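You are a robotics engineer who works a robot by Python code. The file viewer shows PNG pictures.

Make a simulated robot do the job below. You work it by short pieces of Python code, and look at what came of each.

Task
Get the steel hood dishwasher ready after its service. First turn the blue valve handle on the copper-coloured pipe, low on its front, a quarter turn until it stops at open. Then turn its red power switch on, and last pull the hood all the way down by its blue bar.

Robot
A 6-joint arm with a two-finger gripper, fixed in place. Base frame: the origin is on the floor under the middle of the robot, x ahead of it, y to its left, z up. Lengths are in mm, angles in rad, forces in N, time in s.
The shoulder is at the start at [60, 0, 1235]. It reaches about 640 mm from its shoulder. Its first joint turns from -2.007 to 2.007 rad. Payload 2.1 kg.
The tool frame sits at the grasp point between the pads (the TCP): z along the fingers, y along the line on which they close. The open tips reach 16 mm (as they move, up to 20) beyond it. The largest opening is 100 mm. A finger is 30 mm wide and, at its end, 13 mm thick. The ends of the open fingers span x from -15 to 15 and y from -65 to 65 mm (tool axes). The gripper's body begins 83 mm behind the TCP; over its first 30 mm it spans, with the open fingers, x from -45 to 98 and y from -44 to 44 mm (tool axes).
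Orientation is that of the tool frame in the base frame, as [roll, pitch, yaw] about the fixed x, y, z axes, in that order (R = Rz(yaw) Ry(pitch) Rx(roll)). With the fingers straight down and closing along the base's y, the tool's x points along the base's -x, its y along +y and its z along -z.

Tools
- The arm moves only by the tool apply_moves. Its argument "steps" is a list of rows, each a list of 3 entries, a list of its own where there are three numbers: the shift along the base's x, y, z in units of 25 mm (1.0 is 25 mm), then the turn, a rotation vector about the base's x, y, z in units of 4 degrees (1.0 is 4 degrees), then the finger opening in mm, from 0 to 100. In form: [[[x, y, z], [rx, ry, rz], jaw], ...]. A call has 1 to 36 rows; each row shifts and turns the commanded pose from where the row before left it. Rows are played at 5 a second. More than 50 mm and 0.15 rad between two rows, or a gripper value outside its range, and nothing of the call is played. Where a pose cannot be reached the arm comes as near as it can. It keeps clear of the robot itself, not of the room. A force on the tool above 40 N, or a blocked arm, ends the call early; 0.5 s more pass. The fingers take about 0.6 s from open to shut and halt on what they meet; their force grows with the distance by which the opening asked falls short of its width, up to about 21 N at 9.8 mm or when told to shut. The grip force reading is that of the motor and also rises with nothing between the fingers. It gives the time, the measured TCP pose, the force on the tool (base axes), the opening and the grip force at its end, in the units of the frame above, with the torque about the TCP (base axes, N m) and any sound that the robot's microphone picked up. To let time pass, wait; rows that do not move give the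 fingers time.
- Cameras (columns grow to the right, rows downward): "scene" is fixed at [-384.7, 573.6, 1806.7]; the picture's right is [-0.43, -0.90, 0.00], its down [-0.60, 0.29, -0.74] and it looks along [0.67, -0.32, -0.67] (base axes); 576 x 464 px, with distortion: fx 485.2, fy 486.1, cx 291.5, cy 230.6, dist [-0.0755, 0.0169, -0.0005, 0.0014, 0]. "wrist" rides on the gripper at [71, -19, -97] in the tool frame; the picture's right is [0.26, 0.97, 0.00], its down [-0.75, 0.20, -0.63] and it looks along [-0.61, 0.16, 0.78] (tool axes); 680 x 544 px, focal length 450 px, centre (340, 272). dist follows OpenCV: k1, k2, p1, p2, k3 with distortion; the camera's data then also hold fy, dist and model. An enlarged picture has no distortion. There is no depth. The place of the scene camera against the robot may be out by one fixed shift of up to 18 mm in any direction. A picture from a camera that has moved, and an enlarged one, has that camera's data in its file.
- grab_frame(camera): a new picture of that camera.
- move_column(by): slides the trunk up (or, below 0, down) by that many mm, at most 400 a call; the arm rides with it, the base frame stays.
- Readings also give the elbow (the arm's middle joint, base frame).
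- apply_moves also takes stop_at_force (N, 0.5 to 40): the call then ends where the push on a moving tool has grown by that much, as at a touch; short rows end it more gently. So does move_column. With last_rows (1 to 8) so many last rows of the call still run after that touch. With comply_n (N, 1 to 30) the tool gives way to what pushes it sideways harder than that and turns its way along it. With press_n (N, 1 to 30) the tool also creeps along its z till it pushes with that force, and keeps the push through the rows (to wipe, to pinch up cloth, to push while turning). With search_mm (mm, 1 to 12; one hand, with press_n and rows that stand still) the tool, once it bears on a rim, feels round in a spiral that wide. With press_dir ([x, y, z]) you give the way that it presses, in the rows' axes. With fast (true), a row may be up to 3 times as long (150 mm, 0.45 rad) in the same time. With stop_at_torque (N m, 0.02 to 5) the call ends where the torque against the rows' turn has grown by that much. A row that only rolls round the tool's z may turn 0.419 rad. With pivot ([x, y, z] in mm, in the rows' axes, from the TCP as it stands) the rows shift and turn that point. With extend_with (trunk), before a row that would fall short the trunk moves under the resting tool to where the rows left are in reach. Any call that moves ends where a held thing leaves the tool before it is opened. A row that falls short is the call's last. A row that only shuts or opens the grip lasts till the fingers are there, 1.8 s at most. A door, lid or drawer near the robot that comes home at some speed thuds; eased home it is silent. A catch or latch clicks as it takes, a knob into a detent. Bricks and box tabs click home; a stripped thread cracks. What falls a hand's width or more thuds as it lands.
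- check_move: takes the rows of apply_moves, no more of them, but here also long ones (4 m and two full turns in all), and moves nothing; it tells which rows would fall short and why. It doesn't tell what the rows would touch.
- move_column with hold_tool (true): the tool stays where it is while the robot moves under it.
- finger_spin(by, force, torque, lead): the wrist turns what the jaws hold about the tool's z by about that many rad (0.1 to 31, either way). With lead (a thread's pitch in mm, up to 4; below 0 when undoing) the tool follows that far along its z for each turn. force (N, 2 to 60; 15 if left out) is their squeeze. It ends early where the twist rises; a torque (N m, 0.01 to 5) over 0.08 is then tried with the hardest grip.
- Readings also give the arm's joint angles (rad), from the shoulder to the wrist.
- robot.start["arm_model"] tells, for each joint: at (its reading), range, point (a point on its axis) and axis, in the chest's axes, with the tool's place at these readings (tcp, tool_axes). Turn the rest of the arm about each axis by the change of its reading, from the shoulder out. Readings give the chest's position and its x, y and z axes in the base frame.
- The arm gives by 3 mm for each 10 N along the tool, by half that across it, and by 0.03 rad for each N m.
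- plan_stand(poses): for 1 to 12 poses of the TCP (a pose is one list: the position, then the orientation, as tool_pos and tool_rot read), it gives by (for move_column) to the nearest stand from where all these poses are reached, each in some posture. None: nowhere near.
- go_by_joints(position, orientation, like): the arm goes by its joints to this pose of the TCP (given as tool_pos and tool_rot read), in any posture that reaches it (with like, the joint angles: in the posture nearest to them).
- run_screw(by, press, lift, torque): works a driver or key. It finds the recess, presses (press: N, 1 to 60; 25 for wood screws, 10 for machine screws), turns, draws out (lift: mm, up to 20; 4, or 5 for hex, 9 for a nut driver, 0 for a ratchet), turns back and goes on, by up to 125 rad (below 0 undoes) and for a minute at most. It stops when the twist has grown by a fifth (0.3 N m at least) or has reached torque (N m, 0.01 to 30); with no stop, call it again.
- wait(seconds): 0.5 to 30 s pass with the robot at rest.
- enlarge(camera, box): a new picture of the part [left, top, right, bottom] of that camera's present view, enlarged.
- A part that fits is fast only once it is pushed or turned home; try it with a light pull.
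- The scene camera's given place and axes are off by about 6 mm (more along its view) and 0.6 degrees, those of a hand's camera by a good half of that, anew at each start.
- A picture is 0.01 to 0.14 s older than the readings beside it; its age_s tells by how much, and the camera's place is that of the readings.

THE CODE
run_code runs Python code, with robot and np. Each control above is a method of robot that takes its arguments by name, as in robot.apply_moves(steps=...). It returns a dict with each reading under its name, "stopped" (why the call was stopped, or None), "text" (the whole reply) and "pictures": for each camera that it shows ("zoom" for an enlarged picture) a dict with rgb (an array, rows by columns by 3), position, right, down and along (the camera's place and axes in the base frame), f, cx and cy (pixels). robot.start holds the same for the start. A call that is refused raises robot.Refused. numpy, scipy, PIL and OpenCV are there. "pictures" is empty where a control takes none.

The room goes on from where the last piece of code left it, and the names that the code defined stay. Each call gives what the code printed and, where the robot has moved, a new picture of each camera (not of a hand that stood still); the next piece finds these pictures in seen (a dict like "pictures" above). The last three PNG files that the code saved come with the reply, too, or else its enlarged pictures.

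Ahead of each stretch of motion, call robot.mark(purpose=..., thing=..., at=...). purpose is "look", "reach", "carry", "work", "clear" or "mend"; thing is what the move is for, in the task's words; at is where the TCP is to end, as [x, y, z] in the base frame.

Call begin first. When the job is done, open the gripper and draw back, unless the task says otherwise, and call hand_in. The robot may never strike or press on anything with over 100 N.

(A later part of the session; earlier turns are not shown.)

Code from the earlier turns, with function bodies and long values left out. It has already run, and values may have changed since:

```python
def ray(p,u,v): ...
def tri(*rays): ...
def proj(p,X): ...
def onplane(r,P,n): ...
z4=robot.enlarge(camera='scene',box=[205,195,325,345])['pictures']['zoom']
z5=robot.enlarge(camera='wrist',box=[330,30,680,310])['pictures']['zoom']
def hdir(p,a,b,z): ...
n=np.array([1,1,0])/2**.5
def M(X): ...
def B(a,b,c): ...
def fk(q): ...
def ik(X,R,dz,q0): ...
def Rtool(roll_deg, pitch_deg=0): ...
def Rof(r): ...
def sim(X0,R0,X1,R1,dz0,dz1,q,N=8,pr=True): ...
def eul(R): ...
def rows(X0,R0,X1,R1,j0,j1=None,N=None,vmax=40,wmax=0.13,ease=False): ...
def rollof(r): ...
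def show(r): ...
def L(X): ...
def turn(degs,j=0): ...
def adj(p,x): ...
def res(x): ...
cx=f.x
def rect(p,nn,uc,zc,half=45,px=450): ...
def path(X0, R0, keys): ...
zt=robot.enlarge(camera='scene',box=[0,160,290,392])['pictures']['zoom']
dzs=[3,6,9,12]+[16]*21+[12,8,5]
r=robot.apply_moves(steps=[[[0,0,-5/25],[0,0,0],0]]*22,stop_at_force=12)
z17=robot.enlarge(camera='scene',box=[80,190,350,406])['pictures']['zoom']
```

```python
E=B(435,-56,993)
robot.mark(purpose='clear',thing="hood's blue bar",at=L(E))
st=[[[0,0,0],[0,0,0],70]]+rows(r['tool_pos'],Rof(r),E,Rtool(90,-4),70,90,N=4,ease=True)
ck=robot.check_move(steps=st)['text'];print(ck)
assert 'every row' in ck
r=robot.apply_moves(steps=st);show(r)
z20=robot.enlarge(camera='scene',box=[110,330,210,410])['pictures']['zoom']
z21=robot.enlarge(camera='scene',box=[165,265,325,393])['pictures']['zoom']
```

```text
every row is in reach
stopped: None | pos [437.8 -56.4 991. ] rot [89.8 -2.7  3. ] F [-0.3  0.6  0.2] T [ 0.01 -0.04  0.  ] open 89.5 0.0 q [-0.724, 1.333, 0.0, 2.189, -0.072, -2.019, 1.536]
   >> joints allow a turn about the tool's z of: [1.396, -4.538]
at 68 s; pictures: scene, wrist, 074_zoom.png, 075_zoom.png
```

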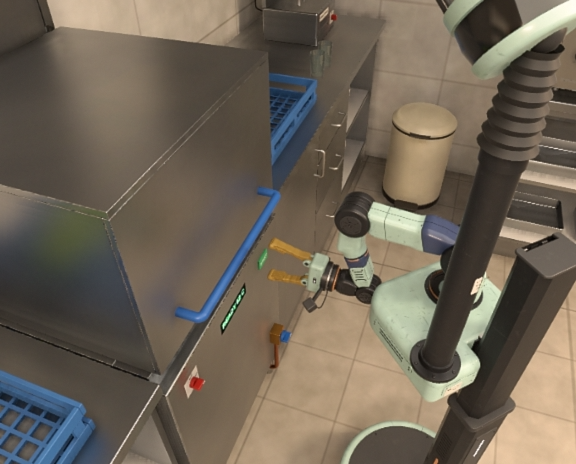

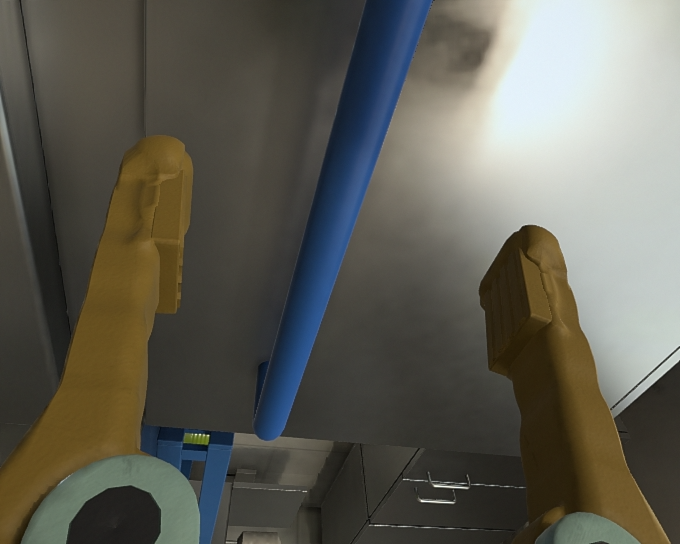

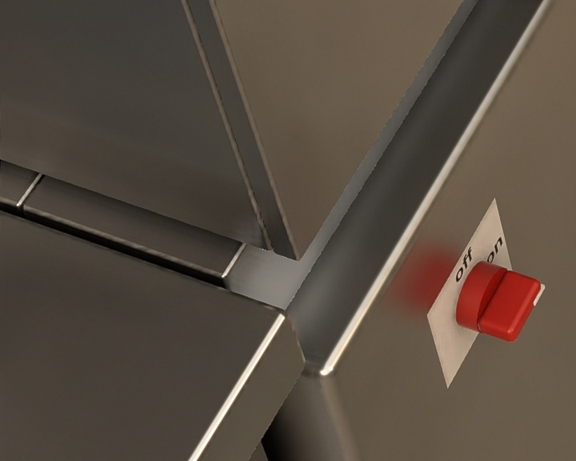

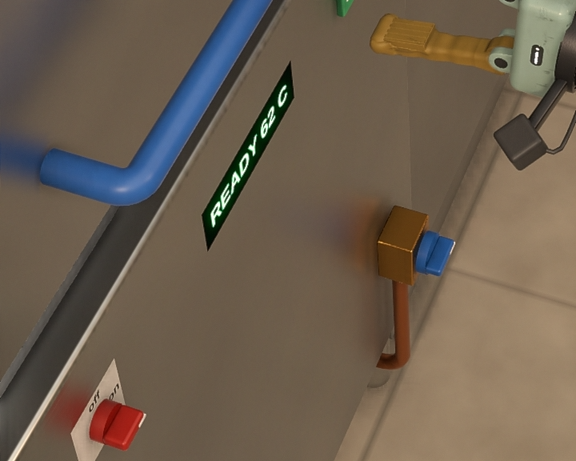

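Request:
hand_in()

```text
Handed in.
```

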